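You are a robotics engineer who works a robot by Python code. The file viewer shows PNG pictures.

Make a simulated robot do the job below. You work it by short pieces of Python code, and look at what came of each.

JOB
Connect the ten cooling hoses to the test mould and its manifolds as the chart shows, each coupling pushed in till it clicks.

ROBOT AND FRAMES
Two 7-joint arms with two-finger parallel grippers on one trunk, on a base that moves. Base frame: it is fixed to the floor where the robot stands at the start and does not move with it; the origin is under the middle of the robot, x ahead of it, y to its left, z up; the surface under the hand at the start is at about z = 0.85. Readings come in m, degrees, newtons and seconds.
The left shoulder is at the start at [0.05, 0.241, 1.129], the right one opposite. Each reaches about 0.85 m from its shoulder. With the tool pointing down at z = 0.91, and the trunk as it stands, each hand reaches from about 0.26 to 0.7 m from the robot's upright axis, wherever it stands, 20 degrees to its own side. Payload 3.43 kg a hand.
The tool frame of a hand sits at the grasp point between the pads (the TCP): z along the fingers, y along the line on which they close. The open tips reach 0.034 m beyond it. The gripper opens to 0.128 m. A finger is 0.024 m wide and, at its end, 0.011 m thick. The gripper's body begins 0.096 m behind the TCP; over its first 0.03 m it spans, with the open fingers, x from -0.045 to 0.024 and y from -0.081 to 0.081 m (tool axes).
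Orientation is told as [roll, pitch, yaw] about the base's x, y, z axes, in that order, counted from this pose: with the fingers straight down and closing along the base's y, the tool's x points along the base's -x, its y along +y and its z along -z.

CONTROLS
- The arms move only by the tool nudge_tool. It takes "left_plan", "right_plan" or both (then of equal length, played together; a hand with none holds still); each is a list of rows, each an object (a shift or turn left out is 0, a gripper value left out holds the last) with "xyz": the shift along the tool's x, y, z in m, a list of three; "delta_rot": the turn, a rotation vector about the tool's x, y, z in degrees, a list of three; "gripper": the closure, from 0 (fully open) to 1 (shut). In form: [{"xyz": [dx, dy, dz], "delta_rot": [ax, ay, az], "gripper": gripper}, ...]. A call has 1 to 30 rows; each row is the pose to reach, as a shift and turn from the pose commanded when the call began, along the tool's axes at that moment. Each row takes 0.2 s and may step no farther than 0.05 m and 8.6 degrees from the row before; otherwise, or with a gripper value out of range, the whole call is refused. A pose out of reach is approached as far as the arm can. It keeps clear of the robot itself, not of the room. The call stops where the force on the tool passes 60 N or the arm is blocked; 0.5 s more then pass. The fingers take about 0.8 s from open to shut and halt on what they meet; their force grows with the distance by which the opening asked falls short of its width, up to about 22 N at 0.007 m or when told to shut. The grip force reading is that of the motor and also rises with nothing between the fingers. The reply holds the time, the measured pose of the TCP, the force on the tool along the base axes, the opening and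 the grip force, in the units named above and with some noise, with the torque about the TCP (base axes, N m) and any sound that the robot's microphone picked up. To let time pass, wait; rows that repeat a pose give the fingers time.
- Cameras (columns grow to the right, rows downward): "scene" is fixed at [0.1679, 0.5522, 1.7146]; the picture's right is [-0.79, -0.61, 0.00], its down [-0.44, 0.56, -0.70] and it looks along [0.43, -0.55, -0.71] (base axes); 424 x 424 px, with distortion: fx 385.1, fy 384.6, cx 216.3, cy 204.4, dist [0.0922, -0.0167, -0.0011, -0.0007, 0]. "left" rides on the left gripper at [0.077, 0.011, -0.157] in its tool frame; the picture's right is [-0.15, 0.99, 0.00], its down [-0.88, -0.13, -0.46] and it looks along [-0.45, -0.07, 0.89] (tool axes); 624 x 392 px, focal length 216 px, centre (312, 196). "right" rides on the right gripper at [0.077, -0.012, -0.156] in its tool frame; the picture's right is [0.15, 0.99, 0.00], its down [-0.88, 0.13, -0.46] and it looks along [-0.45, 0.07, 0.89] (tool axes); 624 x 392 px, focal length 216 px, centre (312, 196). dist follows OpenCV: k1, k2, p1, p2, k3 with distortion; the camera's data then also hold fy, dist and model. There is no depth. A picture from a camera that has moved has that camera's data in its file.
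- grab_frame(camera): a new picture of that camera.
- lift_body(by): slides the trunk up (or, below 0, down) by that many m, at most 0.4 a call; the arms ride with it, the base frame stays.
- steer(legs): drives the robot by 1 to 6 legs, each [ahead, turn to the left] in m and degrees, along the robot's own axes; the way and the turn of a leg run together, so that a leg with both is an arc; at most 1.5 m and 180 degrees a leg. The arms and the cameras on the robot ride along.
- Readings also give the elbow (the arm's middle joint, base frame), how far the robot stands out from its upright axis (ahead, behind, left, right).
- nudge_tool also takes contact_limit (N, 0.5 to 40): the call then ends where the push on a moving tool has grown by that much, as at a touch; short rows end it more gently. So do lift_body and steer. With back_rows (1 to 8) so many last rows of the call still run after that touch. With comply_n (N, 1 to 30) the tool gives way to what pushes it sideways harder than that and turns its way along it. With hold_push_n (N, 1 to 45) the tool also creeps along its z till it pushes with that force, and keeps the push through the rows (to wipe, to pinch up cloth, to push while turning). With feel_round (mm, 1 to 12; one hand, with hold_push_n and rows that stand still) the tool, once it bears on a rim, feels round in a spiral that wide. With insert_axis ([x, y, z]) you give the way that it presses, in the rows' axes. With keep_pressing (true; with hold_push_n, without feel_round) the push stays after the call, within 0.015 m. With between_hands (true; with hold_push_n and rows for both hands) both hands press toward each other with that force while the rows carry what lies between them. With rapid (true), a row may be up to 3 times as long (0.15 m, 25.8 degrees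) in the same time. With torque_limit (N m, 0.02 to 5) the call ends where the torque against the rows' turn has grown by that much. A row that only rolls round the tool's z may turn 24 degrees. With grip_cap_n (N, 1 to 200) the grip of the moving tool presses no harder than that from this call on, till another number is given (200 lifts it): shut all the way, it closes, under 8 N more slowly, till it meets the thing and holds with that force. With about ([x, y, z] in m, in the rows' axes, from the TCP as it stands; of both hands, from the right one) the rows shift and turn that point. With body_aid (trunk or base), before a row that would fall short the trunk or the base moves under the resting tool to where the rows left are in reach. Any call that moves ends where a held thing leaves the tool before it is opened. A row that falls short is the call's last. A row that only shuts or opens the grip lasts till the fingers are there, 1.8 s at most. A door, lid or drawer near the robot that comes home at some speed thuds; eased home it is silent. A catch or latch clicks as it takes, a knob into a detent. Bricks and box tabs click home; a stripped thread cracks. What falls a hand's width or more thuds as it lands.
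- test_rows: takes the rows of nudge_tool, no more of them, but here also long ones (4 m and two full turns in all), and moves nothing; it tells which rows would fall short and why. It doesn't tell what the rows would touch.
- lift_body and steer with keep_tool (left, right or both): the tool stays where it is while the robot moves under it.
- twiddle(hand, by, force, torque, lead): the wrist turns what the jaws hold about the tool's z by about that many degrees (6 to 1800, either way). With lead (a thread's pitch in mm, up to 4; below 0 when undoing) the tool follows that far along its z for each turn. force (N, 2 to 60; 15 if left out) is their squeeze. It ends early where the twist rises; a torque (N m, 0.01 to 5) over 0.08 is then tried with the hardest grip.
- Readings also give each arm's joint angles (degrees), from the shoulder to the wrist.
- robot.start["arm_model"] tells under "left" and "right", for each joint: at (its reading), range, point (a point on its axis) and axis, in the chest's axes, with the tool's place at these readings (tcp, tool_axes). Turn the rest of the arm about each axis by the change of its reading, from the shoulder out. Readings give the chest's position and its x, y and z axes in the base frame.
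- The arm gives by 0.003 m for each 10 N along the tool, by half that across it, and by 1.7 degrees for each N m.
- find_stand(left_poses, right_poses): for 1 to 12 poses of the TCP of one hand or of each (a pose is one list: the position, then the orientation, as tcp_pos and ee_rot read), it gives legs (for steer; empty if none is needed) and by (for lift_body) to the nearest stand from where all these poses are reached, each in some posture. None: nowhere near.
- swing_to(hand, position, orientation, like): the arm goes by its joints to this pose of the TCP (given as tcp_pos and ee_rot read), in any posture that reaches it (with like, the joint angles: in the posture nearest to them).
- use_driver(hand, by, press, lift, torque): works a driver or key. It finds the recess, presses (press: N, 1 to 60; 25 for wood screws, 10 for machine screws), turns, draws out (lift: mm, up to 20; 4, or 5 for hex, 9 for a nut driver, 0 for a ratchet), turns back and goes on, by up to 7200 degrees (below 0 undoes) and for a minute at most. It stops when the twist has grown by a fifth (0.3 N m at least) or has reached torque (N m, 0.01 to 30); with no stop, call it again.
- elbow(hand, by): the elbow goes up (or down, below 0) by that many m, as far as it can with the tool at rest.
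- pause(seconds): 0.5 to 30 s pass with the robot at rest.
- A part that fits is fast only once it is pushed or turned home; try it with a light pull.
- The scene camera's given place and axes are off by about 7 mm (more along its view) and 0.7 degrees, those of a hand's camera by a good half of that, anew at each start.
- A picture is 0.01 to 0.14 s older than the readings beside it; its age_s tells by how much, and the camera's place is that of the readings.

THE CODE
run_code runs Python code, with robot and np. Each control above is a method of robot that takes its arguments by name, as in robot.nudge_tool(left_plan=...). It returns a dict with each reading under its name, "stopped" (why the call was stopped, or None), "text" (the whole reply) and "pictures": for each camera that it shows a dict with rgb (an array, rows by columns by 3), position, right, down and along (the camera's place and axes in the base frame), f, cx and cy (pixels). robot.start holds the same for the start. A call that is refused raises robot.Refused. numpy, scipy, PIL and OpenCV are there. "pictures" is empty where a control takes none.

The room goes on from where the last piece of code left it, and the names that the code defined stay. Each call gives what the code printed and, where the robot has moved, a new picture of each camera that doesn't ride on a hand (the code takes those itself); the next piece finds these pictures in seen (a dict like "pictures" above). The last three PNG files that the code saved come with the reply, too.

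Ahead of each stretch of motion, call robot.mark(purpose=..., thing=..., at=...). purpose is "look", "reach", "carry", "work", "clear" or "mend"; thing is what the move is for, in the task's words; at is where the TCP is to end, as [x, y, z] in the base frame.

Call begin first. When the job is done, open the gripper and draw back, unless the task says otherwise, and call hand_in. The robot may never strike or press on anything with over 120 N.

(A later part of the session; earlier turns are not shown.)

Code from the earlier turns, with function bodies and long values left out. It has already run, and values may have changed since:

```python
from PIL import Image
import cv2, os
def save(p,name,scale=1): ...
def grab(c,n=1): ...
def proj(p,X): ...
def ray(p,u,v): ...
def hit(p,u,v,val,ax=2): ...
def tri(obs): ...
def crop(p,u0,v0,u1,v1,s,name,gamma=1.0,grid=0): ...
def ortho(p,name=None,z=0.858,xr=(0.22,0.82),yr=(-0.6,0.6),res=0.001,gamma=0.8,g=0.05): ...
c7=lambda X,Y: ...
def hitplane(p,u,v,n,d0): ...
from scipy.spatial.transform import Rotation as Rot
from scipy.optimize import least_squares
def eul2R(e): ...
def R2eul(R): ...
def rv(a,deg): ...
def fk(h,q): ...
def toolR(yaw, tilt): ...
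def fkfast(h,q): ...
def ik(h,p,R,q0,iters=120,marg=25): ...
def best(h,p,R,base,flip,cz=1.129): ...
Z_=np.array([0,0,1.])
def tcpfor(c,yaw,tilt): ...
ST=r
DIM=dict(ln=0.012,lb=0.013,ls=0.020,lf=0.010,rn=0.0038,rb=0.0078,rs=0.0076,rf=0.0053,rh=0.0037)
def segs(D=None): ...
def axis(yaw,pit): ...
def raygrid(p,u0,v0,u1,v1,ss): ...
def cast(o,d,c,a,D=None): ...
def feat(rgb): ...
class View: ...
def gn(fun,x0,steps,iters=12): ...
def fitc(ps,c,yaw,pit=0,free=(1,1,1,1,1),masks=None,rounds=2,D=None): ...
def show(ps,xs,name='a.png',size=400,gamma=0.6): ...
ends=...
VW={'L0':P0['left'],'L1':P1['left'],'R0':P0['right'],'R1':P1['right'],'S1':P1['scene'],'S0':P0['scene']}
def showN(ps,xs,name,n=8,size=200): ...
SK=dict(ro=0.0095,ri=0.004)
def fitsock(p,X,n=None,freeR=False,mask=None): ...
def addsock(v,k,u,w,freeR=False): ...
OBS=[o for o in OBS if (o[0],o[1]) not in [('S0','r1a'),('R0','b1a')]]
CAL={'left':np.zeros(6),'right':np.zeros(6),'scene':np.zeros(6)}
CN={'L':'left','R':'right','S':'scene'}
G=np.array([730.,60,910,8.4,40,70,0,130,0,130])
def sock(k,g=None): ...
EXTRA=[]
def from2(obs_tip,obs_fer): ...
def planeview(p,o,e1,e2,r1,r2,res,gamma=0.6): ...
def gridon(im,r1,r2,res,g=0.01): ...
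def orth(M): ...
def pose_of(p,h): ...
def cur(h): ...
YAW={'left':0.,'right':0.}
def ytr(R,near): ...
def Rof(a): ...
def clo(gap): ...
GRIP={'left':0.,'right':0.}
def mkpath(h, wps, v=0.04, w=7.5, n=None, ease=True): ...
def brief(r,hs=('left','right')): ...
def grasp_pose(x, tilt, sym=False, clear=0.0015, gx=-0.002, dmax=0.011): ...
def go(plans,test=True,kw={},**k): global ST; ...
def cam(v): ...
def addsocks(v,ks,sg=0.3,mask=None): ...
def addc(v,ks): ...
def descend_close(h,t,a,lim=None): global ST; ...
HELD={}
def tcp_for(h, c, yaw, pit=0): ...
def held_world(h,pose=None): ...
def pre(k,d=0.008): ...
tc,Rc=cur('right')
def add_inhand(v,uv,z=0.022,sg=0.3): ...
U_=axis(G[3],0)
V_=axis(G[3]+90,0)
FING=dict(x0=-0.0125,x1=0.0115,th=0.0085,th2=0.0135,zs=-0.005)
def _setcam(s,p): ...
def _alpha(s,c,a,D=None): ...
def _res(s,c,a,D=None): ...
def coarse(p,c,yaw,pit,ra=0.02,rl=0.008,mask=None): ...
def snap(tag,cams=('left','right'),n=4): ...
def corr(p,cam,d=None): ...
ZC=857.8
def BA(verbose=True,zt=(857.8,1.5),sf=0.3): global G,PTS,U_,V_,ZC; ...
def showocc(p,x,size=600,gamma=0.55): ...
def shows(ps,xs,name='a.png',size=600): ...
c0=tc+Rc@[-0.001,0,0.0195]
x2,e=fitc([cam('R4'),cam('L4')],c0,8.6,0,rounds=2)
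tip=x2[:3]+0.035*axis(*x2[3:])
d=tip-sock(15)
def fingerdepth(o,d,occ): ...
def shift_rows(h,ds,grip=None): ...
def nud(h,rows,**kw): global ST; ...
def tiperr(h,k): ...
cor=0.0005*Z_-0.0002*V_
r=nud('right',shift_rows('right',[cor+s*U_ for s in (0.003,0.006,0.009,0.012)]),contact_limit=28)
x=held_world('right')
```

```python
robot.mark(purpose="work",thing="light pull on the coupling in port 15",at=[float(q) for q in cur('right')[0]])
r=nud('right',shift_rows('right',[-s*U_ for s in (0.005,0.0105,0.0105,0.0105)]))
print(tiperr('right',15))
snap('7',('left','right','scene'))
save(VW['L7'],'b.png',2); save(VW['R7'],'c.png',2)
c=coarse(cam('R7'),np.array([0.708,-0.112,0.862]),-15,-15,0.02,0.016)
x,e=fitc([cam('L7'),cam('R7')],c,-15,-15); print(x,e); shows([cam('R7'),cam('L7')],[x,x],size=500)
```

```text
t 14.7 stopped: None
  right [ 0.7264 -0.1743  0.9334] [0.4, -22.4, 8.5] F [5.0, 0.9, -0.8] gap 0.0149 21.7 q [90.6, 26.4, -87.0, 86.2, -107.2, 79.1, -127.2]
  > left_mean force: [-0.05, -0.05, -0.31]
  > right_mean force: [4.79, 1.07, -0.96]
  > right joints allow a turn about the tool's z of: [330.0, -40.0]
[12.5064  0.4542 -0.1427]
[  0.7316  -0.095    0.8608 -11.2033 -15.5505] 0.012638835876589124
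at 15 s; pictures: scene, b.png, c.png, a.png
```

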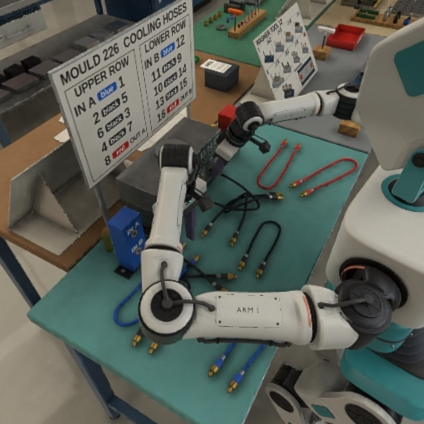

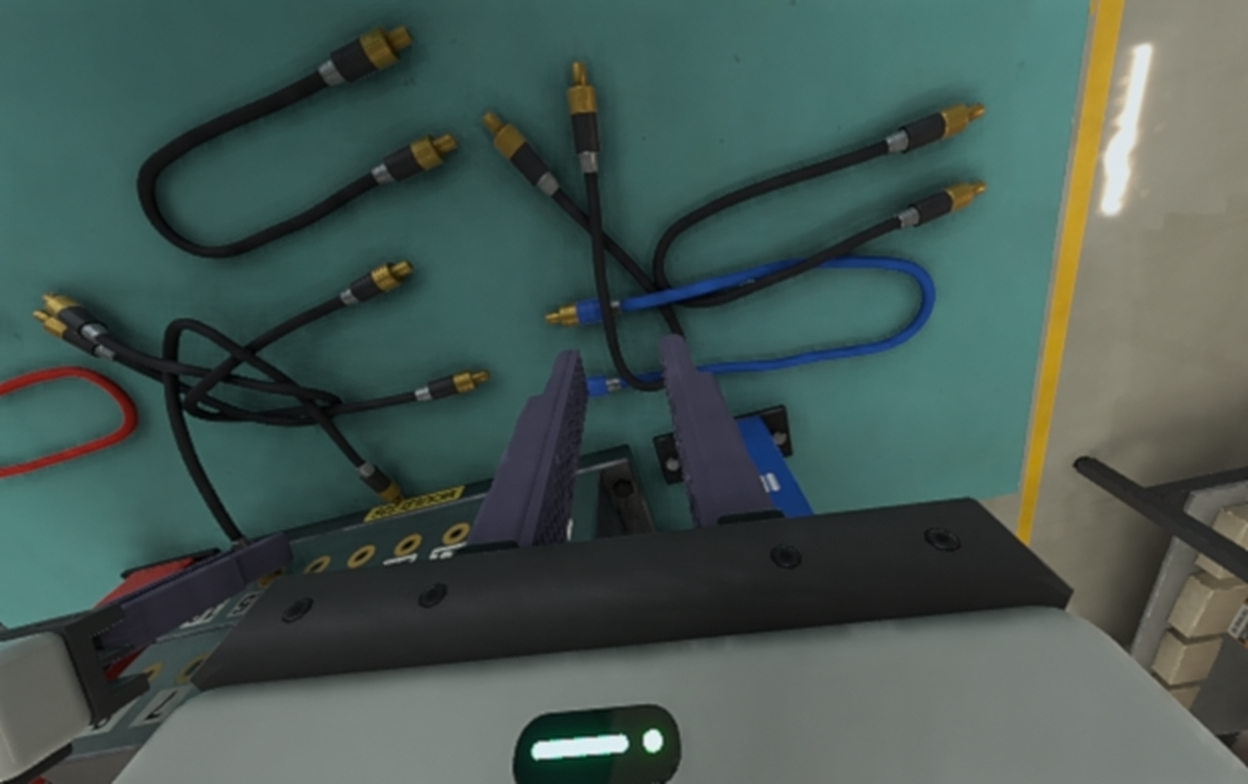

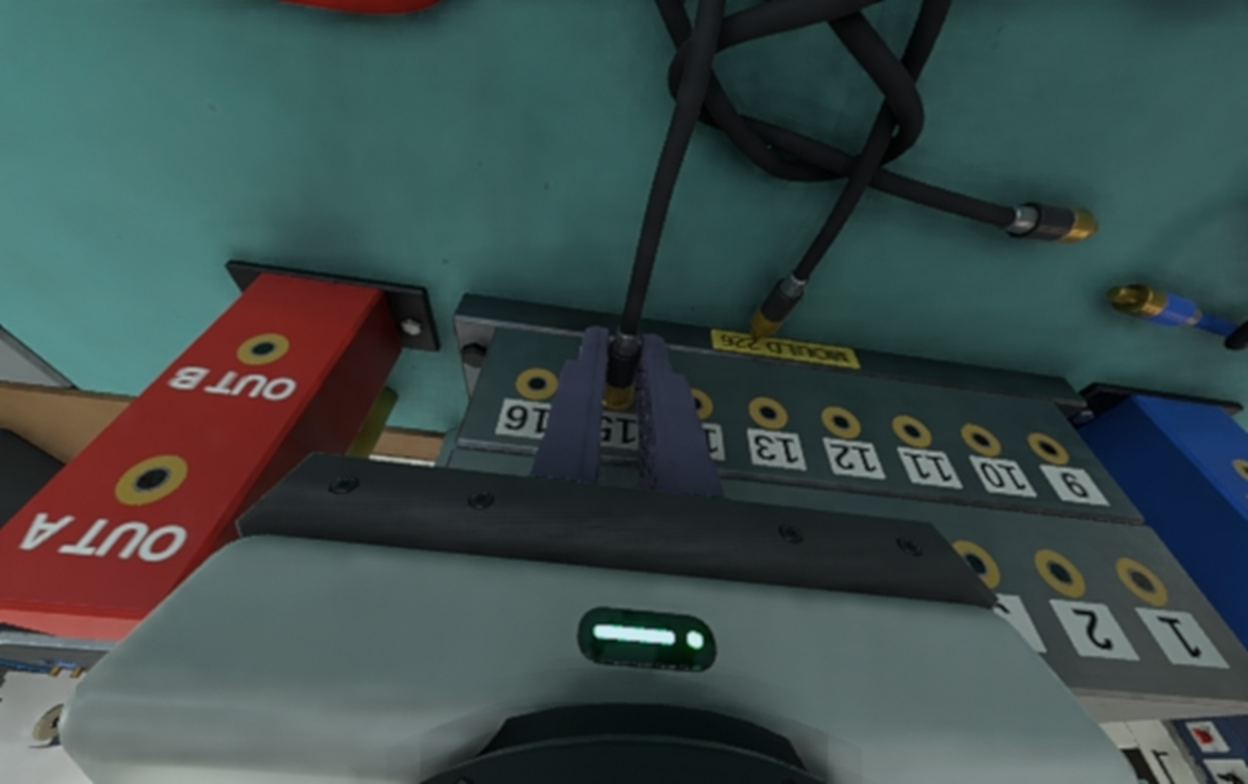

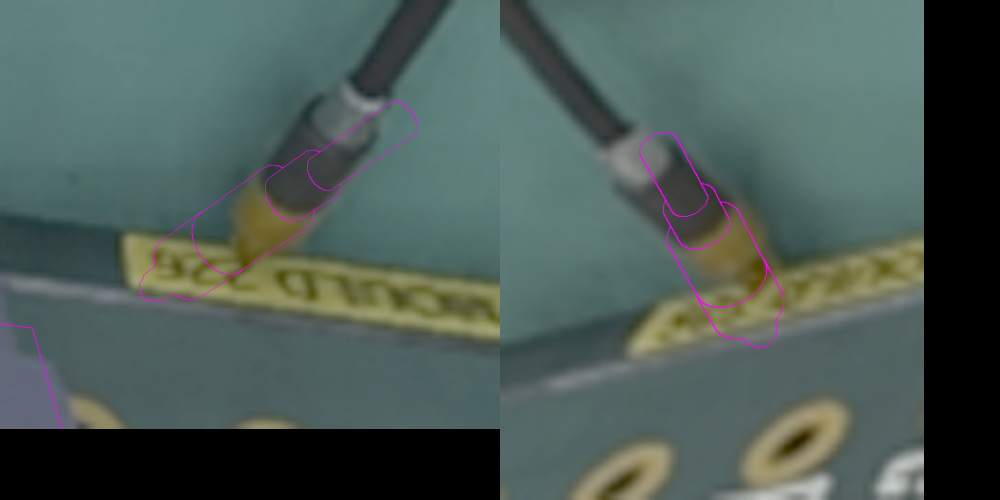

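```python
addsocks('R7',[9,10,11,12,13,1,2,'OUTA','OUTB']); BA()
c,y,pt,L,e1,e2=from2([(cam('R7'),379.5,168),(cam('L7'),198.5,248)],[(cam('R7'),397,143),(cam('L7'),183.5,235.5)]); print(c,y,pt,L,e1,e2)
x,e=fitc([cam('L7'),cam('R7')],c,y,pt); print(x,e,(sock(13)-x[:3])@U_); shows([cam('R7'),cam('L7')],[x,x],size=500); xF1=x
u0=sock(9)@U_; v9=sock(9)@V_
Sx=cam('S0')
for q in [(398,745),(845,272),(168,985),(280,868),(918,200),(982,135)]:
    X=hitplane(Sx,*c7(*q),U_,u0); print(round(X@V_-v9,4),X[2].round(4))
for q in [(112,622),(595,190),(55,932),(175,815)]:
    X=hit(Sx,*c7(*q),1.028); print('back',round(X@U_-u0,4),round(X@V_-v9,4))
X=hit(Sx,100+ 140/7,90+1010/7,0.85); 
DONE={15}
def boxpts(lo,hi,step=0.012):
    g=[np.linspace(l,h,max(2,int(np.ceil((h-l)/step))+1)) for l,h in zip(lo,hi)]
    P=np.stack(np.meshgrid(*g,indexing='ij'),-1).reshape(-1,3); m=((P==np.array(lo))|(P==np.array(hi))).any(1); return P[m]
def handpts(h,gap):
    g=gap/2; cy=0.011 if h=='left' else -0.012
    return {'finger':np.vstack([boxpts([-0.012,s[0],0.001],[0.0105,s[1],0.034],0.005) for s in ((g,g+0.010),(-g-0.010,-g))]+[boxpts([-0.012,s[0],-0.096],[0.0105,s[1],0.001],0.006) for s in ((g,g+0.015),(-g-0.015,-g))]),
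     'body':np.vstack([boxpts([-0.045,-0.081,-0.126],[0.024,0.081,-0.096]),boxpts([-0.05,-0.075,-0.18],[0.04,0.075,-0.126]),boxpts([-0.05,-0.05,-0.29],[0.05,0.05,-0.18],0.025)]),
     'cam':boxpts([0.055,cy-0.028,-0.195],[0.11,cy+0.028,-0.14])}
def obstacles(skip=()):
    u0=sock(9)@U_; v9=sock(9)@V_
    O={'mould':([u0,v9-0.312,0.85],[u0+0.14,v9+0.032,1.04]),'plate':([u0-0.001,v9-0.342,0.85],[u0+0.14,v9+0.062,0.88]),'in':([u0,v9+0.097,0.85],[u0+0.055,v9+0.163,1.035]),'out':([u0,v9-0.443,0.85],[u0+0.055,v9-0.377,1.035]),'chart':([u0+0.15,v9-0.4,0.85],[u0+0.2,v9+0.13,1.45])}
    for k in DONE:
        if k in skip: continue
        s=sock(k); O['c%s'%k]=([u0-0.05,s@V_-0.008,s[2]-0.008],[u0,s@V_+0.008,s[2]+0.008])
    return O
def clearance(h,Q,skip=(),gap=None):
    O=obstacles(skip); T=np.stack([U_,V_,Z_]); res={}
    for i,q in enumerate(Q):
        R=Rof(q[3:6])
        for nm,P in handpts(h,gap or max(0.0155,0.128*(1-q[6]))).items():
            W=(q[:3]+P@R.T)@T.T
            for o,(lo,hi) in O.items():
                d=np.linalg.norm(np.maximum(0,np.maximum(lo-W,W-hi)),axis=1).min()
                if (nm,o) not in res or d<res[(nm,o)][0]: res[(nm,o)]=(d,i)
    return ['%s-%s %.0fmm@%d'%(k[0],k[1],v[0]*1e3,v[1]) for k,v in sorted(res.items(),key=lambda kv:kv[1][0])[:5]]
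ZT=0.8505
for tl in (10,15,20):
    t,a,gz=grasp_pose(x,tl,gx=-0.001); print(tl,t,gz,clearance('right',[np.r_[t,a,0,clo(0.034)]]))
```

```text
R7 9 dv -0.4 dz -1.1 0.0053
R7 10 dv -0.2 dz -1.1 0.0058
R7 11 dv -0.0 dz -1.1 0.0048
R7 12 dv 0.1 dz -1.1 0.0051
R7 13 dv 0.1 dz -1.2 0.0046
R7 1 dv 0.0 dz -1.2 0.0035
R7 2 dv 0.2 dz -1.2 0.0055
R7 OUTA dv -0.8 dz -0.9 0.0114
R7 OUTB dv -1.3 dz -1.0 0.0077
R4 sOUTA [-0.21 -0.79]
cost 61.9 242 {'left': array([-0.75, -1.6 , -0.85,  0.28,  0.33,  0.04,  0.06]), 'right': array([ 0.07,  3.87, -8.95,  0.05,  0.23,  0.08, -0.22]), 'scene': array([  0.67,  -3.1 , -11.36,  -0.41,  -0.13,  -0.18,   0.16])}
G [721.76  67.41 915.75   8.49  39.98  69.93   0.11 129.9   -0.04 129.73] zc 858.88 sd [0.27 0.45 0.58 0.09]
[ 0.7139 -0.0919  0.8654] 7.829067206528281 -13.9339701809502 0.04120834553144722 [array([ 0.6, -1.7]), array([0. , 1.2])] [array([-0.3,  0.8]), array([-0.1, -0.5])]
[  0.7126  -0.0935   0.865    7.3222 -11.9772] 0.00870817295767324 0.032778590845438264
0.0285 1.0275
-0.308 1.0304
0.1596 1.0269
0.0987 1.0273
-0.3764 1.0278
-0.4403 1.0264
back 0.1327 0.0279
back 0.1319 -0.3103
back 0.0475 0.1603
back 0.0474 0.0968
10 [ 0.7077 -0.0941  0.8875] 0.023000000000000003 ['body-mould 8mm@0', 'finger-plate 18mm@0', 'finger-mould 19mm@0', 'finger-c15 42mm@0', 'body-c15 59mm@0']
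15 [ 0.7057 -0.0943  0.8872] 0.023200000000000002 ['finger-plate 18mm@0', 'finger-mould 19mm@0', 'body-mould 19mm@0', 'finger-c15 42mm@0', 'body-c15 58mm@0']
20 [ 0.7036 -0.0946  0.8871] 0.023799999999999998 ['finger-plate 17mm@0', 'finger-mould 18mm@0', 'body-mould 31mm@0', 'finger-c15 42mm@0', 'body-c15 59mm@0']
at 15 s; pictures: a.png
```

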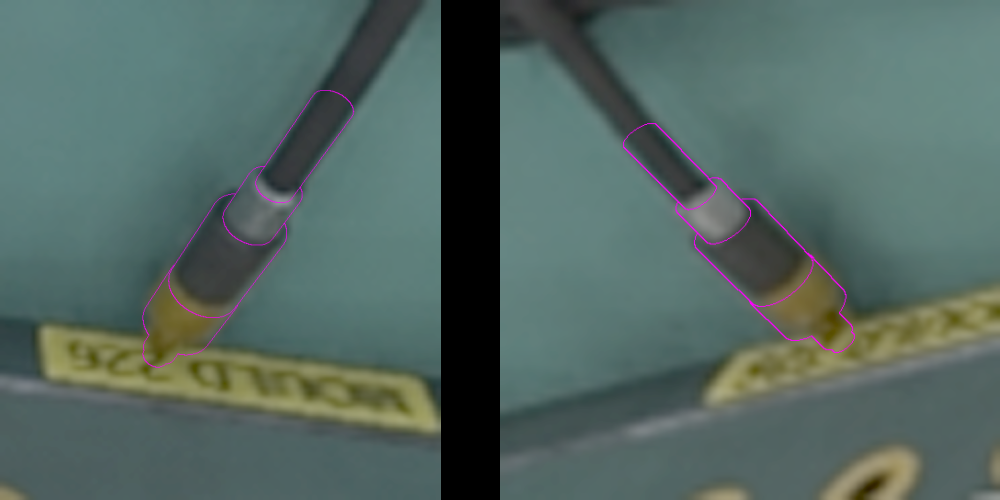

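```python
OBS[:]=[o for o in OBS if o[0]!='R7']; BA()
OPEN=clo(0.033)
def plan1(h,wps,release=False,**k):
    if release: GRIP[h]=OPEN
    rows,Q=mkpath(h,wps,**k)
    if release: rows=[{'gripper':OPEN}]+rows
    return rows,Q
def run(pl,kw={},test=True):
    global ST
    N=max(len(p[0]) for p in pl.values()); args={h+'_plan':p[0]+[p[0][-1]]*(N-len(p[0])) for h,p in pl.items()}
    if test:
        tr=robot.test_rows(**args)
        if 'every row is in reach' not in tr['text']: raise RuntimeError(tr['text'])
    r=robot.nudge_tool(**args,**kw); ST=r
    for h,p in pl.items():
        GRIP[h]=p[0][-1]['gripper']; YAW[h]=ytr(eul2R(r[h+'_ee_rot']),p[1][-1][3])[0]
    brief(r,list(pl)); return r
def back(h,d):
    t,R=cur(h); return (t-d*R[:,2],tuple(ytr(R,YAW[h])[:2]),None)
def hover(t,a,d=0.035): return t-d*Rof([*a,0])[:,2]
x,e=fitc([cam('L7'),cam('R7')],xF1[:3],xF1[3],xF1[4],rounds=1); print(x); xF1=x
t,a,gz=grasp_pose(x,12,gx=-0.001)
b=back('right',0.034)
pl=plan1('right',[b,((b[0]+hover(t,a))/2+[0,0.01,0.02],(8,16),None),(hover(t,a),a,None)],release=True,v=0.03)
print(len(pl[0]),clearance('right',pl[1],skip=(15,)))
robot.mark(purpose="reach",thing="second coupling of the black hose, for port 13",at=[float(q) for q in t])
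r=run({'right':pl})
snap('8')
x,e=fitc([cam('L8'),cam('R8')],x[:3],x[3],x[4]); print(x,e); shows([cam('R8'),cam('L8')],[x,x],size=500); save(VW['R8'],'b.png',2)
```

```text
cost 30.8 224 {'left': array([-0.79, -2.06, -1.88,  0.29,  0.32, -0.  ,  0.08]), 'right': array([ 0.26,  3.25, -9.66, -0.03,  0.21,  0.04, -0.38]), 'scene': array([  1.39,  -2.93, -12.04,  -0.4 ,  -0.14,  -0.21,   0.16])}
G [720.75  67.55 916.5    8.56  40.    69.99   0.3  129.84  -0.11 129.79] zc 859.58 sd [0.27 0.46 0.59 0.1 ]
[  0.7126  -0.0935   0.865    7.3209 -11.9772]
7 ['finger-mould 12mm@0', 'body-mould 19mm@5', 'finger-plate 27mm@5', 'body-out 67mm@0', 'finger-out 108mm@0']
t 17.7 stopped: None
  right [ 0.6957 -0.0961  0.922 ] [-0.2, -11.9, 7.0] F [-0.5, -0.8, 0.0] gap 0.0329 0.0 q [90.8, 10.8, -87.1, 72.8, -99.9, 86.5, -124.8]
  > right joints allow a turn about the tool's z of: [320.0, -40.0]
[  0.7123  -0.0932   0.8651   7.8767 -10.2229] 0.009522822050894254
at 18 s; pictures: scene, a.png, b.png
```

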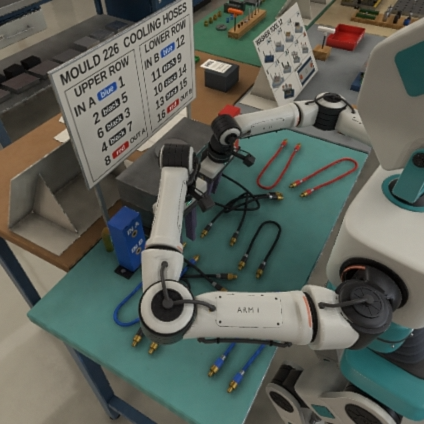

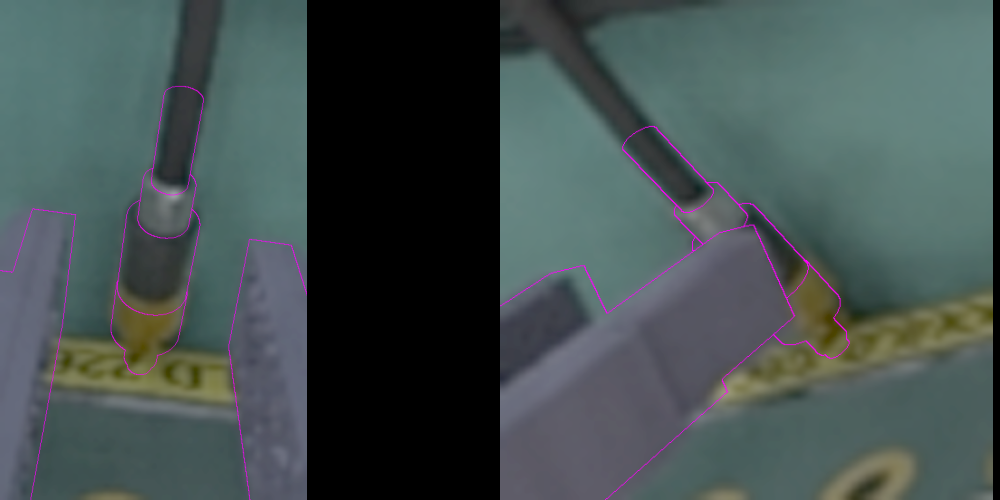

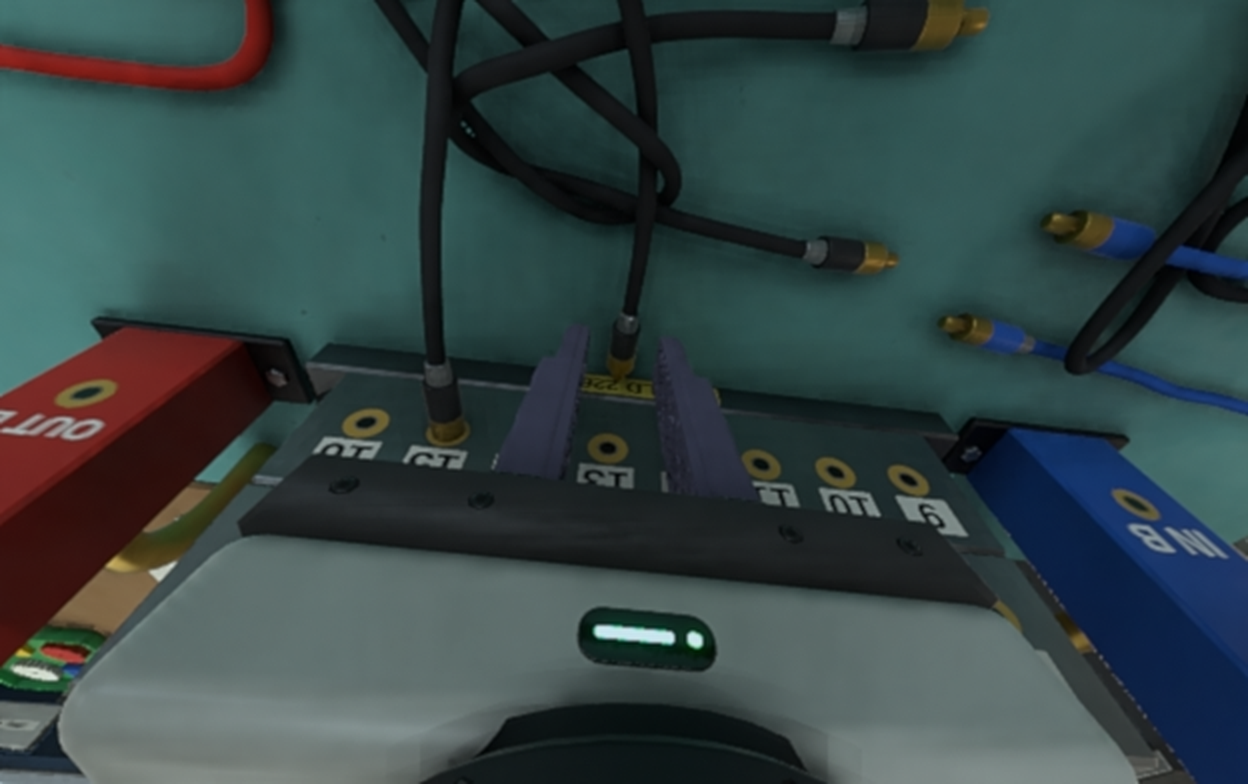

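```python
addsocks('R8',[9,10,13,16,'OUTB','INB']); BA()
items=[('C1',['L1','L0','R1']),('C2',['L1','L0','R1']),('A1',['L1','L0','R1']),('A2',['L1']),('B1',['L1']),('r2b',['R1','R2']),('D1',['L1','R2']),('b1a',['L0']),('b1b',['L0'])]
keys=['ln','lb','ls','lf','rn','rb','rs','rf','rh']
PO={k:fitc([cam(v) for v in vs],PTS[k],ends[k][1],0,free=(1,1,0,1,1),rounds=1)[0] for k,vs in items}
for it in range(2):
    Vs=[(View(cam(v),PO[k][:3],axis(*PO[k][3:]),ss=4,pad=4),k) for k,vs in items for v in vs]
    y,e=gn(lambda y:np.concatenate([v.res(PO[k][:3],axis(*PO[k][3:]),dict(zip(keys,y))) for v,k in Vs]),[DIM[k] for k in keys],np.full(9,3e-4),iters=4)
    DIM.update(zip(keys,y)); print((y*1e3).round(2),e)
    PO={k:fitc([cam(v) for v in vs],PO[k][:3],*PO[k][3:],free=(1,1,0,1,1),rounds=1)[0] for k,vs in items}
print(PO)
```

```text
R8 9 dv -1.5 dz -0.7 0.0054
R8 10 dv -1.2 dz -0.8 0.0051
R8 13 dv -0.7 dz -1.2 0.0043
R8 16 dv -0.9 dz -1.3 0.0052
R8 OUTB dv -1.5 dz -1.7 0.0071
R8 INB dv -2.1 dz -0.4 0.0085
R8 s9 [1.33 0.42]
R8 s10 [1.04 0.39]
R8 sINB [1.63 0.33]
cost 63.7 236 {'left': array([-1.71, -1.41, -2.26,  0.26,  0.29,  0.04,  0.27]), 'right': array([  0.3 ,   4.1 , -10.27,  -0.01,   0.13,   0.03,  -0.3 ]), 'scene': array([  1.76,  -4.29, -10.08,  -0.41,  -0.14,  -0.17,   0.17])}
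G [720.83  66.61 917.32   8.49  39.92  70.05   0.22 129.15   0.01 129.41] zc 860.51 sd [0.28 0.44 0.58 0.09]
[11.9  12.95 19.64 10.13  3.99  7.56  7.69  5.11  3.88] 0.00507706352531342
[11.91 12.9  19.45 10.24  4.02  7.51  7.72  5.03  3.93] 0.0050671914071014216
{'C1': array([  0.4381,   0.0062,   0.8605, 102.294 ,   0.2812]), 'C2': array([  0.49  ,   0.0148,   0.8605, 103.3936,   0.3959]), 'A1': array([  0.4911,   0.1261,   0.8605, 176.9594,  -2.0901]), 'A2': array([   0.502 ,    0.09  ,    0.8605, -145.4185,    1.9345]), 'B1': array([  0.5184,   0.3206,   0.8605, 101.8511,  -1.4709]), 'r2b': array([ 0.531 , -0.3468,  0.8605, 72.9405,  0.6333]), 'D1': array([ 0.547 , -0.0004,  0.8605, 85.8181, -0.3021]), 'b1a': array([ 0.374 ,  0.2784,  0.8605, 89.818 , -0.6423]), 'b1b': array([ 0.322 ,  0.2785,  0.8605, 90.12  , -1.1811])}
at 18 s; pictures: none, as the robot has not moved
```

```python
TIP=DIM['ls']/2+DIM['lb']+DIM['ln']; print(TIP)
def BA(verbose=True,zt=(857.8,1.5),sf=0.3):
    global G,PTS,U_,V_,ZC,NUIS
    ks=sorted({o[1] for o in OBS if o[1][0]!='s'}); vs=sorted({o[0] for o in OBS}); hv=[v for v in vs if v[0]!='S']; n0=32+2*len(ks)
    x0=np.r_[CAL['left'],CAL['right'],CAL['scene'],G,ZC,np.concatenate([PTS[k][:2]*1e3 for k in ks]),np.zeros(6*len(hv))]
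    by={v:[o for o in OBS if o[0]==v] for v in vs}
    def f(x,show=False):
        cal={'left':x[:7],'right':x[7:14],'scene':x[14:21]}; g=x[21:31]; r=[]; SS={}
        for v in vs:
            d=cal[CN[v[0]]].copy()
            if v in hv: i=n0+6*hv.index(v); d[:6]+=x[i:i+6]
            X=[]
            for _,k,uv,sg in by[v]:
                if k[0]=='s':
                    if k not in SS: SS[k]=sock(k[1:],g)
                    X.append(SS[k])
                else: X.append(np.r_[x[32+2*ks.index(k):34+2*ks.index(k)],x[31]]*1e-3)
            e=proj(corr(VW[v],CN[v[0]],d),X)-np.array([o[2] for o in by[v]]); r.append((e/np.array([o[3] for o in by[v]])[:,None]).ravel())
            if show and np.abs(r[-1]).max()>2.5: print(v,np.abs(e).max().round(2))
        hp=np.array([2.5,2.5,6,.25,.25,.25,sf])
        pr=np.r_[x[:7]/hp,x[7:14]/hp,x[14:21]/[4,4,10,.4,.4,.4,sf],(x[31]-zt[0])/zt[1],(g[4]-40)/0.05,(g[5]-70)/0.3,g[6]/1,g[8]/1,(g[7]-g[9])/1,x[n0:]/np.tile([.6,.6,.6,.12,.12,.12],len(hv))]
        return np.concatenate(r+[pr]+[e(cal,g) for e in EXTRA])
    s=least_squares(f,x0,loss='soft_l1',f_scale=2,max_nfev=12); x=s.x; f(x,verbose)
    CAL['left'],CAL['right'],CAL['scene']=x[:7],x[7:14],x[14:21]; G=x[21:31]; ZC=x[31]; NUIS={v:x[n0+6*i:n0+6*i+6] for i,v in enumerate(hv)}
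    sd=np.sqrt(np.diag(np.linalg.inv(s.jac.T@s.jac)))
    PTS={k:np.r_[x[32+2*i:34+2*i],ZC]*1e-3 for i,k in enumerate(ks)}; U_=axis(G[3],0); V_=axis(G[3]+90,0)
    print('cost',round(s.cost,1),len(s.fun),{k:v.round(2) for k,v in CAL.items()}); print('G',G.round(2),'zc',ZC.round(2),'sd',sd[21:25].round(2))
addsocks('R7',[9,10,11,12,13,1,2,'OUTA','OUTB']); BA(); print({k:v.round(2) for k,v in NUIS.items()})
x,e=fitc([cam('L7'),cam('R8')],x[:3],x[3],x[4],rounds=1); print(x,e)
def take(h,x,tilt,sym=False,wrap=0,**k):
    t,a,gz=grasp_pose(x,tilt,sym,gx=-0.001,**k); a=(a[0]+wrap,a[1]); r=descend_close(h,t,a)
    tc,Rc=cur(h); g=Rc.T@(x[:3]-tc); al=Rc.T@axis(*x[3:]); print('in tool',g,al); g[1]=0
    HELD[h]=(g,np.degrees(np.arctan2(al[2],abs(al[0]))),sym); print(HELD[h]); return r
def tcp_for(h,c,yaw,pit=0):
    g,pa,sym=HELD[h]; a=(yaw+180,-(pa+pit)) if sym else (yaw,pa+pit)
    return np.array(c)-Rof([*a,0])@g,a
def pre(k,d=0.008): return sock(k)-(TIP+d)*U_
def wp(h,c,yaw,pit=0): return (*tcp_for(h,c,yaw,pit),None)
r=take('right',x,12)
assert 0.013<r['right_finger_gap']<0.017
c=held_world('right')[:3]
pl=plan1('right',[wp('right',c+[-0.010,0,0.022],8.5,-5),wp('right',pre(13),G[3])],v=0.02,w=5); print(clearance('right',pl[1]))
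robot.mark(purpose="carry",thing="black hose coupling to port 13",at=[float(q) for q in pl[1][-1][:3]])
r=run({'right':pl})
snap('9'); x=held_world('right'); shows([cam('R9'),cam('L9')],[x,x],size=600)
```

```text
0.034526794844135775
R7 9 dv -0.4 dz -0.9 0.0053
R7 10 dv -0.1 dz -0.9 0.0058
R7 11 dv 0.1 dz -0.8 0.0048
R7 12 dv 0.2 dz -0.7 0.0051
R7 13 dv 0.3 dz -0.7 0.0046
R7 1 dv 0.2 dz -1.2 0.0036
R7 2 dv 0.4 dz -1.2 0.0056
R7 OUTA dv -0.4 dz -0.5 0.0117
R7 OUTB dv -1.0 dz -0.4 0.008
cost 24.7 308 {'left': array([-0.51, -2.14, -0.13,  0.28,  0.26,  0.13,  0.09]), 'right': array([ 0.59,  2.76, -9.26,  0.06,  0.11,  0.14, -0.14]), 'scene': array([ -0.87,  -3.15, -10.54,  -0.46,  -0.03,  -0.15,   0.08])}
G [721.54  67.22 914.5    8.37  40.    70.1    0.19 130.07  -0.   130.26] zc 857.85 sd [1.42 0.56 1.21 0.13]
{'L0': array([-0.31,  0.08,  0.38,  0.02,  0.01, -0.02]), 'L1': array([ 0.02, -0.02, -0.22,  0.04,  0.01,  0.01]), 'L2': array([ 0.25, -0.17, -0.15,  0.  ,  0.03,  0.04]), 'R0': array([ 0.21, -0.04,  0.14,  0.01,  0.03,  0.02]), 'R1': array([ 0.11,  0.27, -0.23, -0.03, -0.02, -0.05]), 'R2': array([ 0.  ,  0.11,  0.73,  0.02, -0.02,  0.06]), 'R4': array([-0.08, -0.53, -0.11,  0.07, -0.05,  0.03]), 'R7': array([-0.37,  0.07, -0.07, -0.02,  0.05,  0.03]), 'R8': array([ 0.26,  0.24, -0.45, -0.04,  0.05, -0.06])}
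[ 0.7123 -0.0933  0.8647  8.4099 -8.9669] 0.009811321667220122
t 19.4 stopped: None
  right [ 0.7072 -0.0934  0.8872] [0.0, -11.7, 8.4] F [-0.5, -0.5, -1.1] gap 0.015 22.1 q [87.9, 9.4, -88.7, 68.9, -101.6, 82.9, -128.1]
  > right joints allow a turn about the tool's z of: [320.0, -40.0]
in tool [ 0.0007 -0.001   0.0228] [-0.9348  0.      0.3552]
(array([0.0007, 0.    , 0.0228]), np.float64(20.807980463428603), False)
['body-mould 21mm@0', 'finger-plate 22mm@0', 'finger-mould 23mm@0', 'finger-c15 51mm@3', 'body-c15 68mm@0']
t 20.8 stopped: None
  right [ 0.6959 -0.099   0.9376] [0.1, -20.7, 8.3] F [0.7, 0.1, 0.5] gap 0.015 22.3 q [92.2, 15.8, -88.0, 84.4, -106.2, 82.7, -118.7]
  > right joints allow a turn about the tool's z of: [320.0, -50.0]
at 21 s; pictures: scene, a.png
```

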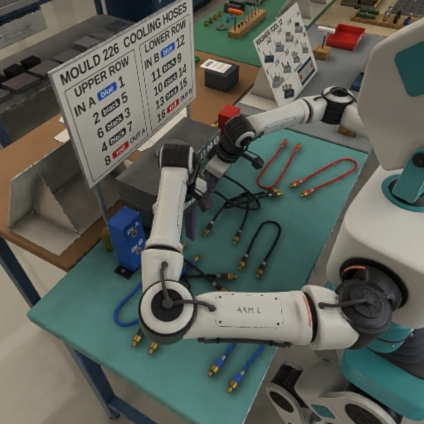

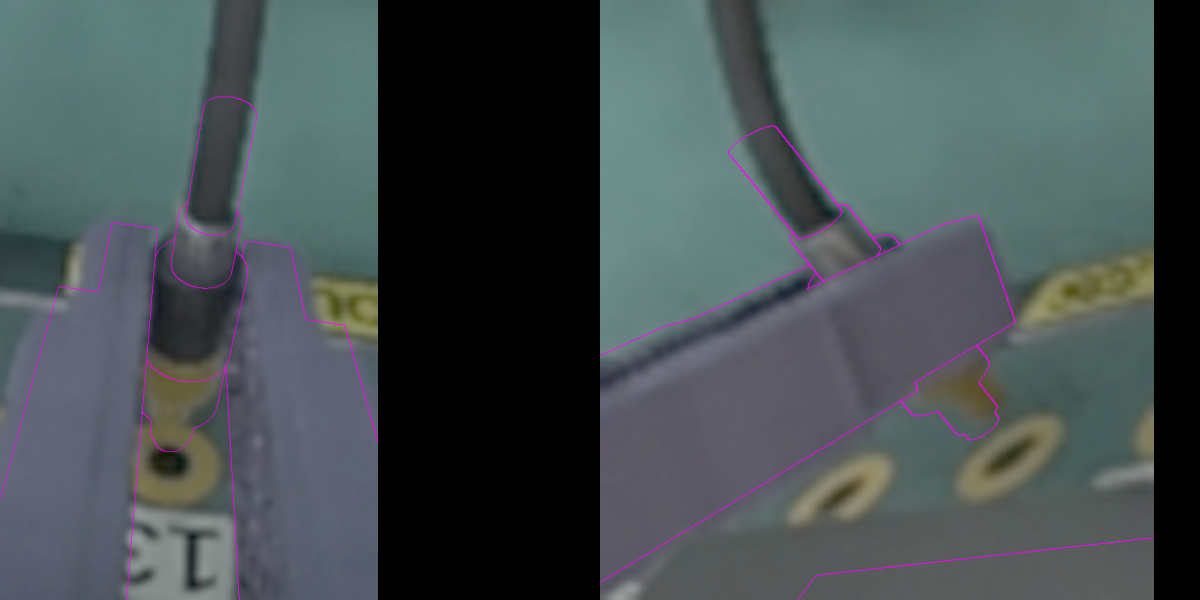

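```python
ALLS=list(range(1,17))+['INA','INB','OUTA','OUTB']
def vis_socks(p,near,maxd=0.14):
    out=[]; th=np.linspace(0,6.28,12)
    for k in ALLS:
        X=sock(k)
        if k in DONE or np.linalg.norm(X-sock(near))>maxd: continue
        Q=X+0.0135*(np.cos(th)[:,None]*V_+np.sin(th)[:,None]*Z_); d=Q-p['position']
        if (d@p['along']).min()<0.03 or d[0]@U_/np.linalg.norm(d[0])<0.2: continue
        uv=proj(p,Q); H,W=p['rgb'].shape[:2]
        if uv.min()<2 or uv[:,0].max()>W-3 or uv[:,1].max()>H-3: continue
        if (fingerdepth(p['position'],d,p['occ'])<1).any(): continue
        if p['rgb'].shape[1]==624 and (uv[:,1]>bodyline(p,uv[:,0])).any(): continue
        out.append(k)
    return out
def bodyline(p,u):
    return np.where(u<90,400,289-(u-125)*0.105) if p['cam']=='left' else np.where(u>540,400,222+(u-155)*0.112)
def cam(v):
    p=corr(VW[v],CN[v[0]]); p['cam']=CN[v[0]]; return p
def local(v,k,maxd=0.14,extra=()):
    # offset of the socket grid as seen in this view
    p=cam(v); D=[]
    for j in list(vis_socks(p,k,maxd))+list(extra):
        Xc,uv,e,_=fitsock(p,sock(j)); d=Xc-sock(j)
        if e<0.0135 and np.linalg.norm(d)<0.005: D.append((j,d@V_*1e3,d[2]*1e3,e,(sock(j)-sock(k))@V_*1e3))
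    print(v,[(j,round(a,1),round(b,1)) for j,a,b,e,_ in D])
    if not D: return np.zeros(3)
    A=np.array([d[1:] for d in D]); w=1/(1+(A[:,3]/60)**2); X=np.stack([np.ones(len(A)),A[:,3]/100],1)
    co=np.linalg.solve((X*w[:,None]).T@X+np.diag([1e-6,0.05]),(X*w[:,None]).T@A[:,:2])[0]
    return (co[0]*V_+co[1]*Z_)*1e-3
def inhand(h,views,offs=None,sz=1.5,sp=4,sx=3):
    t,R=pose_of(VW[views[0]],h); g0,pa0,sym=HELD[h]; s=1 if sym else -1
    ps=[cam(v) for v in views]
    if offs is not None:
        for p,o in zip(ps[1:],offs[1:]): p['position']=p['position']-(o-offs[0])
    def W(y): 
        a=R@np.array([s*np.cos(np.radians(y[3])),np.radians(y[4]),np.sin(np.radians(y[3]))]); return t+R@y[:3],a/np.linalg.norm(a)
    y0=np.r_[g0,pa0,0]; y0[1]=0; y=y0.copy()
    for rnd in range(2):
        vs=[View(p,*W(y),ss=4,pad=6 if rnd==0 else 4) for p in ps]
        f=lambda y:np.r_[np.concatenate([v.res(*W(y)) for v in vs]),0.25*(y-y0)/[sx*1e-3,1e-3,sz*1e-3,sp,0.7]]
        y,e=gn(f,y,np.array([4e-4,4e-4,4e-4,1.2,1.]))
    c,a=W(y); print('in hand',(y[:3]*1e3).round(1),y[3:].round(1),'was',(g0*1e3).round(1),round(pa0,1),round(e,4))
    return y,np.r_[c,np.degrees(np.arctan2(a[1],a[0])),np.degrees(np.arcsin(a[2]))],ps
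oR=local('R9',13); oL=local('L9',13); print(oR,oL)
y,x,ps=inhand('right',['R9'])
y,x,ps=inhand('right',['R9','L9'],[oR,oL])
shows(ps,[x,x]); d=x[:3]+TIP*axis(*x[3:])-sock(13)-oR; print(x,d@U_*1e3,d@V_*1e3,d[2]*1e3)
```

```text
R9 [(10, np.float64(0.4), np.float64(-1.0)), (11, np.float64(0.4), np.float64(-0.9)), (16, np.float64(-0.9), np.float64(-0.8))]
L9 [(11, np.float64(-0.5), np.float64(0.7)), (12, np.float64(-0.3), np.float64(0.8))]
[ 0.     -0.0002 -0.0009] [ 0.     -0.0003  0.0009]
in hand [-1.6 -0.7 23.5] [ 3.1 -0.9] was [ 0.7  0.  22.8] 20.8 0.0089
in hand [ 0.6 -0.3 26.1] [21.7  0.7] was [ 0.7  0.  22.8] 20.8 0.0079
[ 0.7031 -0.0985  0.9125  9.048  -0.9805] -7.890815255546996 -0.7075996164443107 -1.6670760512815277
at 21 s; pictures: a.png
```

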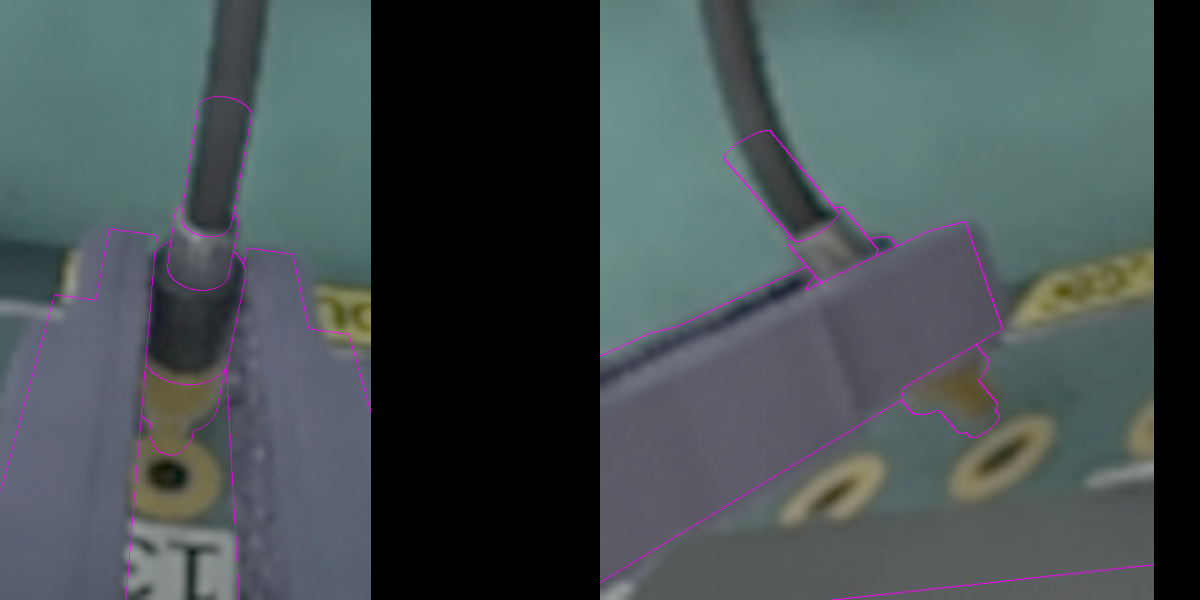

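```python
NC=9
def bgclass(o,d,off):
    u0=sock(9)@U_; du=d@U_; t=(u0-o@U_)/np.where(np.abs(du)<1e-6,1e-6,du); Q=o+d*t[...,None]-off; qv=Q@V_; qz=Q[...,2]; cls=np.full(qv.shape,4)
    ok=(t>0)&(qz>0.87)&(qz<1.03)
    if not ok.any(): return cls
    for k in ALLS:
        s=sock(k); a=qv-s@V_; b=qz-s[2]; r=np.hypot(a,b)
        cls[ok&(r<SK['ro'])]=6; cls[ok&(r<SK['ri'])]=7; cls[ok&(np.abs(a)<0.017)&(b>0.012)&(b<0.036)]=8
    return cls
def _setcam(s,p):
    s.o=np.array(p['position']); s.d=p['along']+s.x[...,None]*p['right']+s.y[...,None]*p['down']
    s.fd=fingerdepth(s.o,s.d,p['occ']) if p.get('occ') else None
    s.bg=bgclass(s.o,s.d,p.get('off',np.zeros(3)))
def _cls(s,c,a,D=None):
    cls,dep=cast(s.o,s.d,c,a,D); cls=np.where(cls==4,s.bg,cls)
    if s.fd is not None: cls[s.fd<dep]=5
    return cls
def _alpha(s,c,a,D=None):
    cls=s.cls(c,a,D); H,W=s.F.shape[:2]
    al=np.stack([(cls==k).reshape(H,s.ss,W,s.ss).mean((1,3)) for k in range(NC)],-1)
    return cv2.GaussianBlur(al,(0,0),0.6)
def _res(s,c,a,D=None):
    A=s.alpha(c,a,D)[s.m]; F=s.F[s.m]; w=np.ones(len(A))
    for _ in range(2):
        col=np.linalg.solve((A*w[:,None]).T@A+1e-4*np.eye(NC),(A*w[:,None]).T@F); r=F-A@col
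        w=1/(1+(r*r).sum(1)/0.25**2)
    return (r*np.sqrt(w)[:,None]).ravel()
View.setcam=_setcam; View.alpha=_alpha; View.res=_res; View.cls=_cls
def coarse(p,c,yaw,pit,ra=0.02,rl=0.008,mask=None):
    a=axis(yaw,pit); l=axis(yaw+90,0); z=(c-p['position'])@p['along']
    v=View(p,c,a,ss=1,pad=int(max(ra,rl)*p['f']/z*0.8)+3,mask=mask); F=v.F[v.m]; bs=None
    for da in np.arange(-ra,ra+1e-6,0.003):
        for dl in np.arange(-rl,rl+1e-6,0.004):
            cc=c+da*a+dl*l; A=v.alpha(cc,a)[v.m]
            col=np.linalg.solve(A.T@A+1e-3*np.eye(NC),A.T@F); r=F-A@col; e=(r*r).sum()
            if col[0,0]-col[0,1]<0.6 or col[2,2]<col[1,2]: e*=1.5
            if bs is None or e<bs[0]: bs=(e,cc)
    return bs[1]
def showocc(p,x,size=600,gamma=0.55):
    c=x[:3]; a=axis(*x[3:]); v=View(p,c,a,ss=8,pad=10); cls=v.cls(c,a)
    im=cv2.resize(p['rgb'][v.v0:v.v1,v.u0:v.u1],None,fx=8,fy=8,interpolation=cv2.INTER_CUBIC); im=(255*(im/255.)**gamma).astype(np.uint8)
    e=np.zeros(cls.shape,bool); e[1:]|=cls[1:]!=cls[:-1]; e[:,1:]|=cls[:,1:]!=cls[:,:-1]; im[e]=(255,0,255)
    s=size/max(im.shape[:2]); im=cv2.resize(im,None,fx=s,fy=s,interpolation=cv2.INTER_AREA); o=np.zeros((size,min(size,im.shape[1]+4),3),np.uint8); o[:im.shape[0],:im.shape[1]]=im[:size,:size]; return o
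def inhand(h,views,offs=None,sz=1.5,sp=4,sx=3,y_init=None):
    t,R=pose_of(VW[views[0]],h); g0,pa0,sym=HELD[h]; s=1 if sym else -1
    ps=[cam(v) for v in views]
    if offs is not None:
        for p,o in zip(ps,offs):
            p['position']=p['position']-(o-offs[0]); p['off']=offs[0]
            if p is not ps[0]: p['occ']=[(tt-(o-offs[0]) if hh==p['cam'] else tt,RR,gg) for hh,(tt,RR,gg) in zip(('left','right'),p['occ'])]
    def W(y): 
        a=R@np.array([s*np.cos(np.radians(y[3])),np.radians(y[4]),np.sin(np.radians(y[3]))]); return t+R@y[:3],a/np.linalg.norm(a)
    y0=np.r_[g0,pa0,0]; y0[1]=0; y=y0.copy() if y_init is None else np.array(y_init)
    for rnd in range(2):
        vs=[View(p,*W(y),ss=4,pad=5 if rnd==0 else 3) for p in ps]
        f=lambda y:np.r_[np.concatenate([v.res(*W(y)) for v in vs]),0.25*(y-y0)/[sx*1e-3,1e-3,sz*1e-3,sp,0.7]]
        y,e=gn(f,y,np.array([4e-4,4e-4,4e-4,1.2,1.]))
    c,a=W(y); print('in hand',(y[:3]*1e3).round(1),y[3:].round(1),'was',(g0*1e3).round(1),round(pa0,1),round(e,4))
    return y,np.r_[c,np.degrees(np.arctan2(a[1],a[0])),np.degrees(np.arcsin(a[2]))],ps
def terr(x,k,o): d=x[:3]+TIP*axis(*x[3:])-sock(k)-o; return np.array([d@U_,d@V_,d[2]])*1e3
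y,x1,ps=inhand('right',['R9'],[oR]); print(terr(x1,13,oR))
y,x,ps=inhand('right',['R9','L9'],[oR,oL]); print(x,terr(x,13,oR))
shows(ps+[ps[0]],[x,x,x1],size=700)
```

```text
in hand [ 2.4 -0.5 24.3] [24.3  0.3] was [ 0.7  0.  22.8] 20.8 0.0064
[-10.2765  -1.0676  -2.2182]
in hand [ 1.6 -0.3 25.8] [25.   0.6] was [ 0.7  0.  22.8] 20.8 0.0064
[ 0.702  -0.0987  0.9125  8.939  -4.3496] [-9.0943 -0.7697 -3.7718]
at 21 s; pictures: a.png
```

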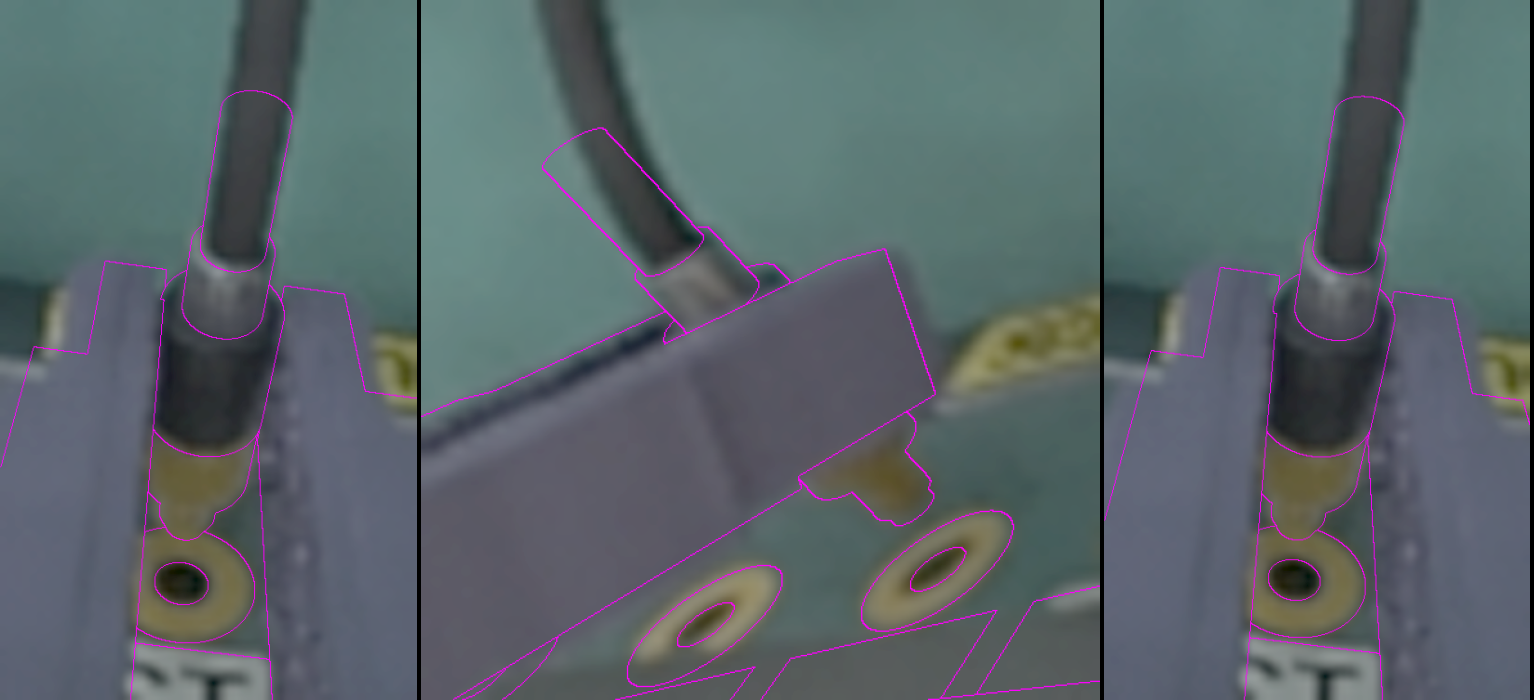

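```python
def push(h,k,x,err,lim=26,over=0.008):
    # x: coupling pose now, err: tip minus socket (u,v,z) in mm
    global ST
    t,R=cur(h); a=axis(*x[3:]); tip=x[:3]+TIP*a
    w=np.cross(a,U_); dR=Rot.from_rotvec(w/np.linalg.norm(w)*np.arcsin(np.linalg.norm(w))).as_matrix()
    t_al=tip+dR@(t-tip)-(err[1]*V_+err[2]*Z_)*1e-3; drot=[float(q) for q in Rot.from_matrix(R.T@dR@R).as_rotvec(degrees=True)]
    gap=-err[0]*1e-3; tot=gap+0.0125+over; s0=max(0.0,gap-0.006)
    S=[s0]+list(np.linspace(s0,tot,int(np.ceil((tot-s0)/0.0045))+1)[1:])
    rows=[dict(xyz=[float(q) for q in R.T@(t_al+s*U_-t)],delta_rot=drot) for s in S]
    robot.mark(purpose="work",thing="push the coupling into port %s till it clicks"%k,at=[float(q) for q in t_al+(gap+0.0125)*U_])
    r=nud(h,rows,contact_limit=lim)
    t2,R2=cur(h); tip2=t2+R2@R.T@(tip-t); e2=err+np.array([(tip2-tip)@U_,(tip2-tip)@V_,(tip2-tip)[2]])*1e3; print('tip now',e2.round(1))
    return r,e2,'snap' in r['text'] or 'click' in r['text']
def pull(h,k,r,want=6):
    f=-np.array(r[h+'_ft_force'])@U_; d=(max(f,0)+want)*0.00048; t0=cur(h)[0]
    robot.mark(purpose="work",thing="light pull on the coupling in port %s"%k,at=[float(q) for q in t0])
    r=nud(h,shift_rows(h,[-s*U_ for s in (d*0.55,d,d)])); moved=(cur(h)[0]-t0)@U_*1e3; f=np.array(r[h+'_ft_force'])@U_
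    ok=f>2.5 and moved>-3; print('pull',round(f,1),'N moved',round(moved,1),'mm','HOLDS' if ok else 'CHECK')
    if ok: DONE.add(k)
    return ok
r,e2,sn=push('right',13,x,np.array([-9.6,-0.8,-3.0]))
if sn: pull('right',13,r)
snap('10',('left','right','scene')); save(VW['L10'],'b.png',2); save(VW['R10'],'c.png',2)
```

```text
t 22.6 stopped: None
  right [ 0.7118 -0.0953  0.9369] [0.0, -23.4, 7.9] F [-20.7, -4.3, 0.2] gap 0.0152 21.5 q [91.9, 14.6, -88.8, 81.8, -108.7, 80.1, -119.1]
  > right joints allow a turn about the tool's z of: [320.0, -50.0]
tip now [10.1 -0.3 -3.5]
at 23 s; pictures: scene, b.png, c.png
```

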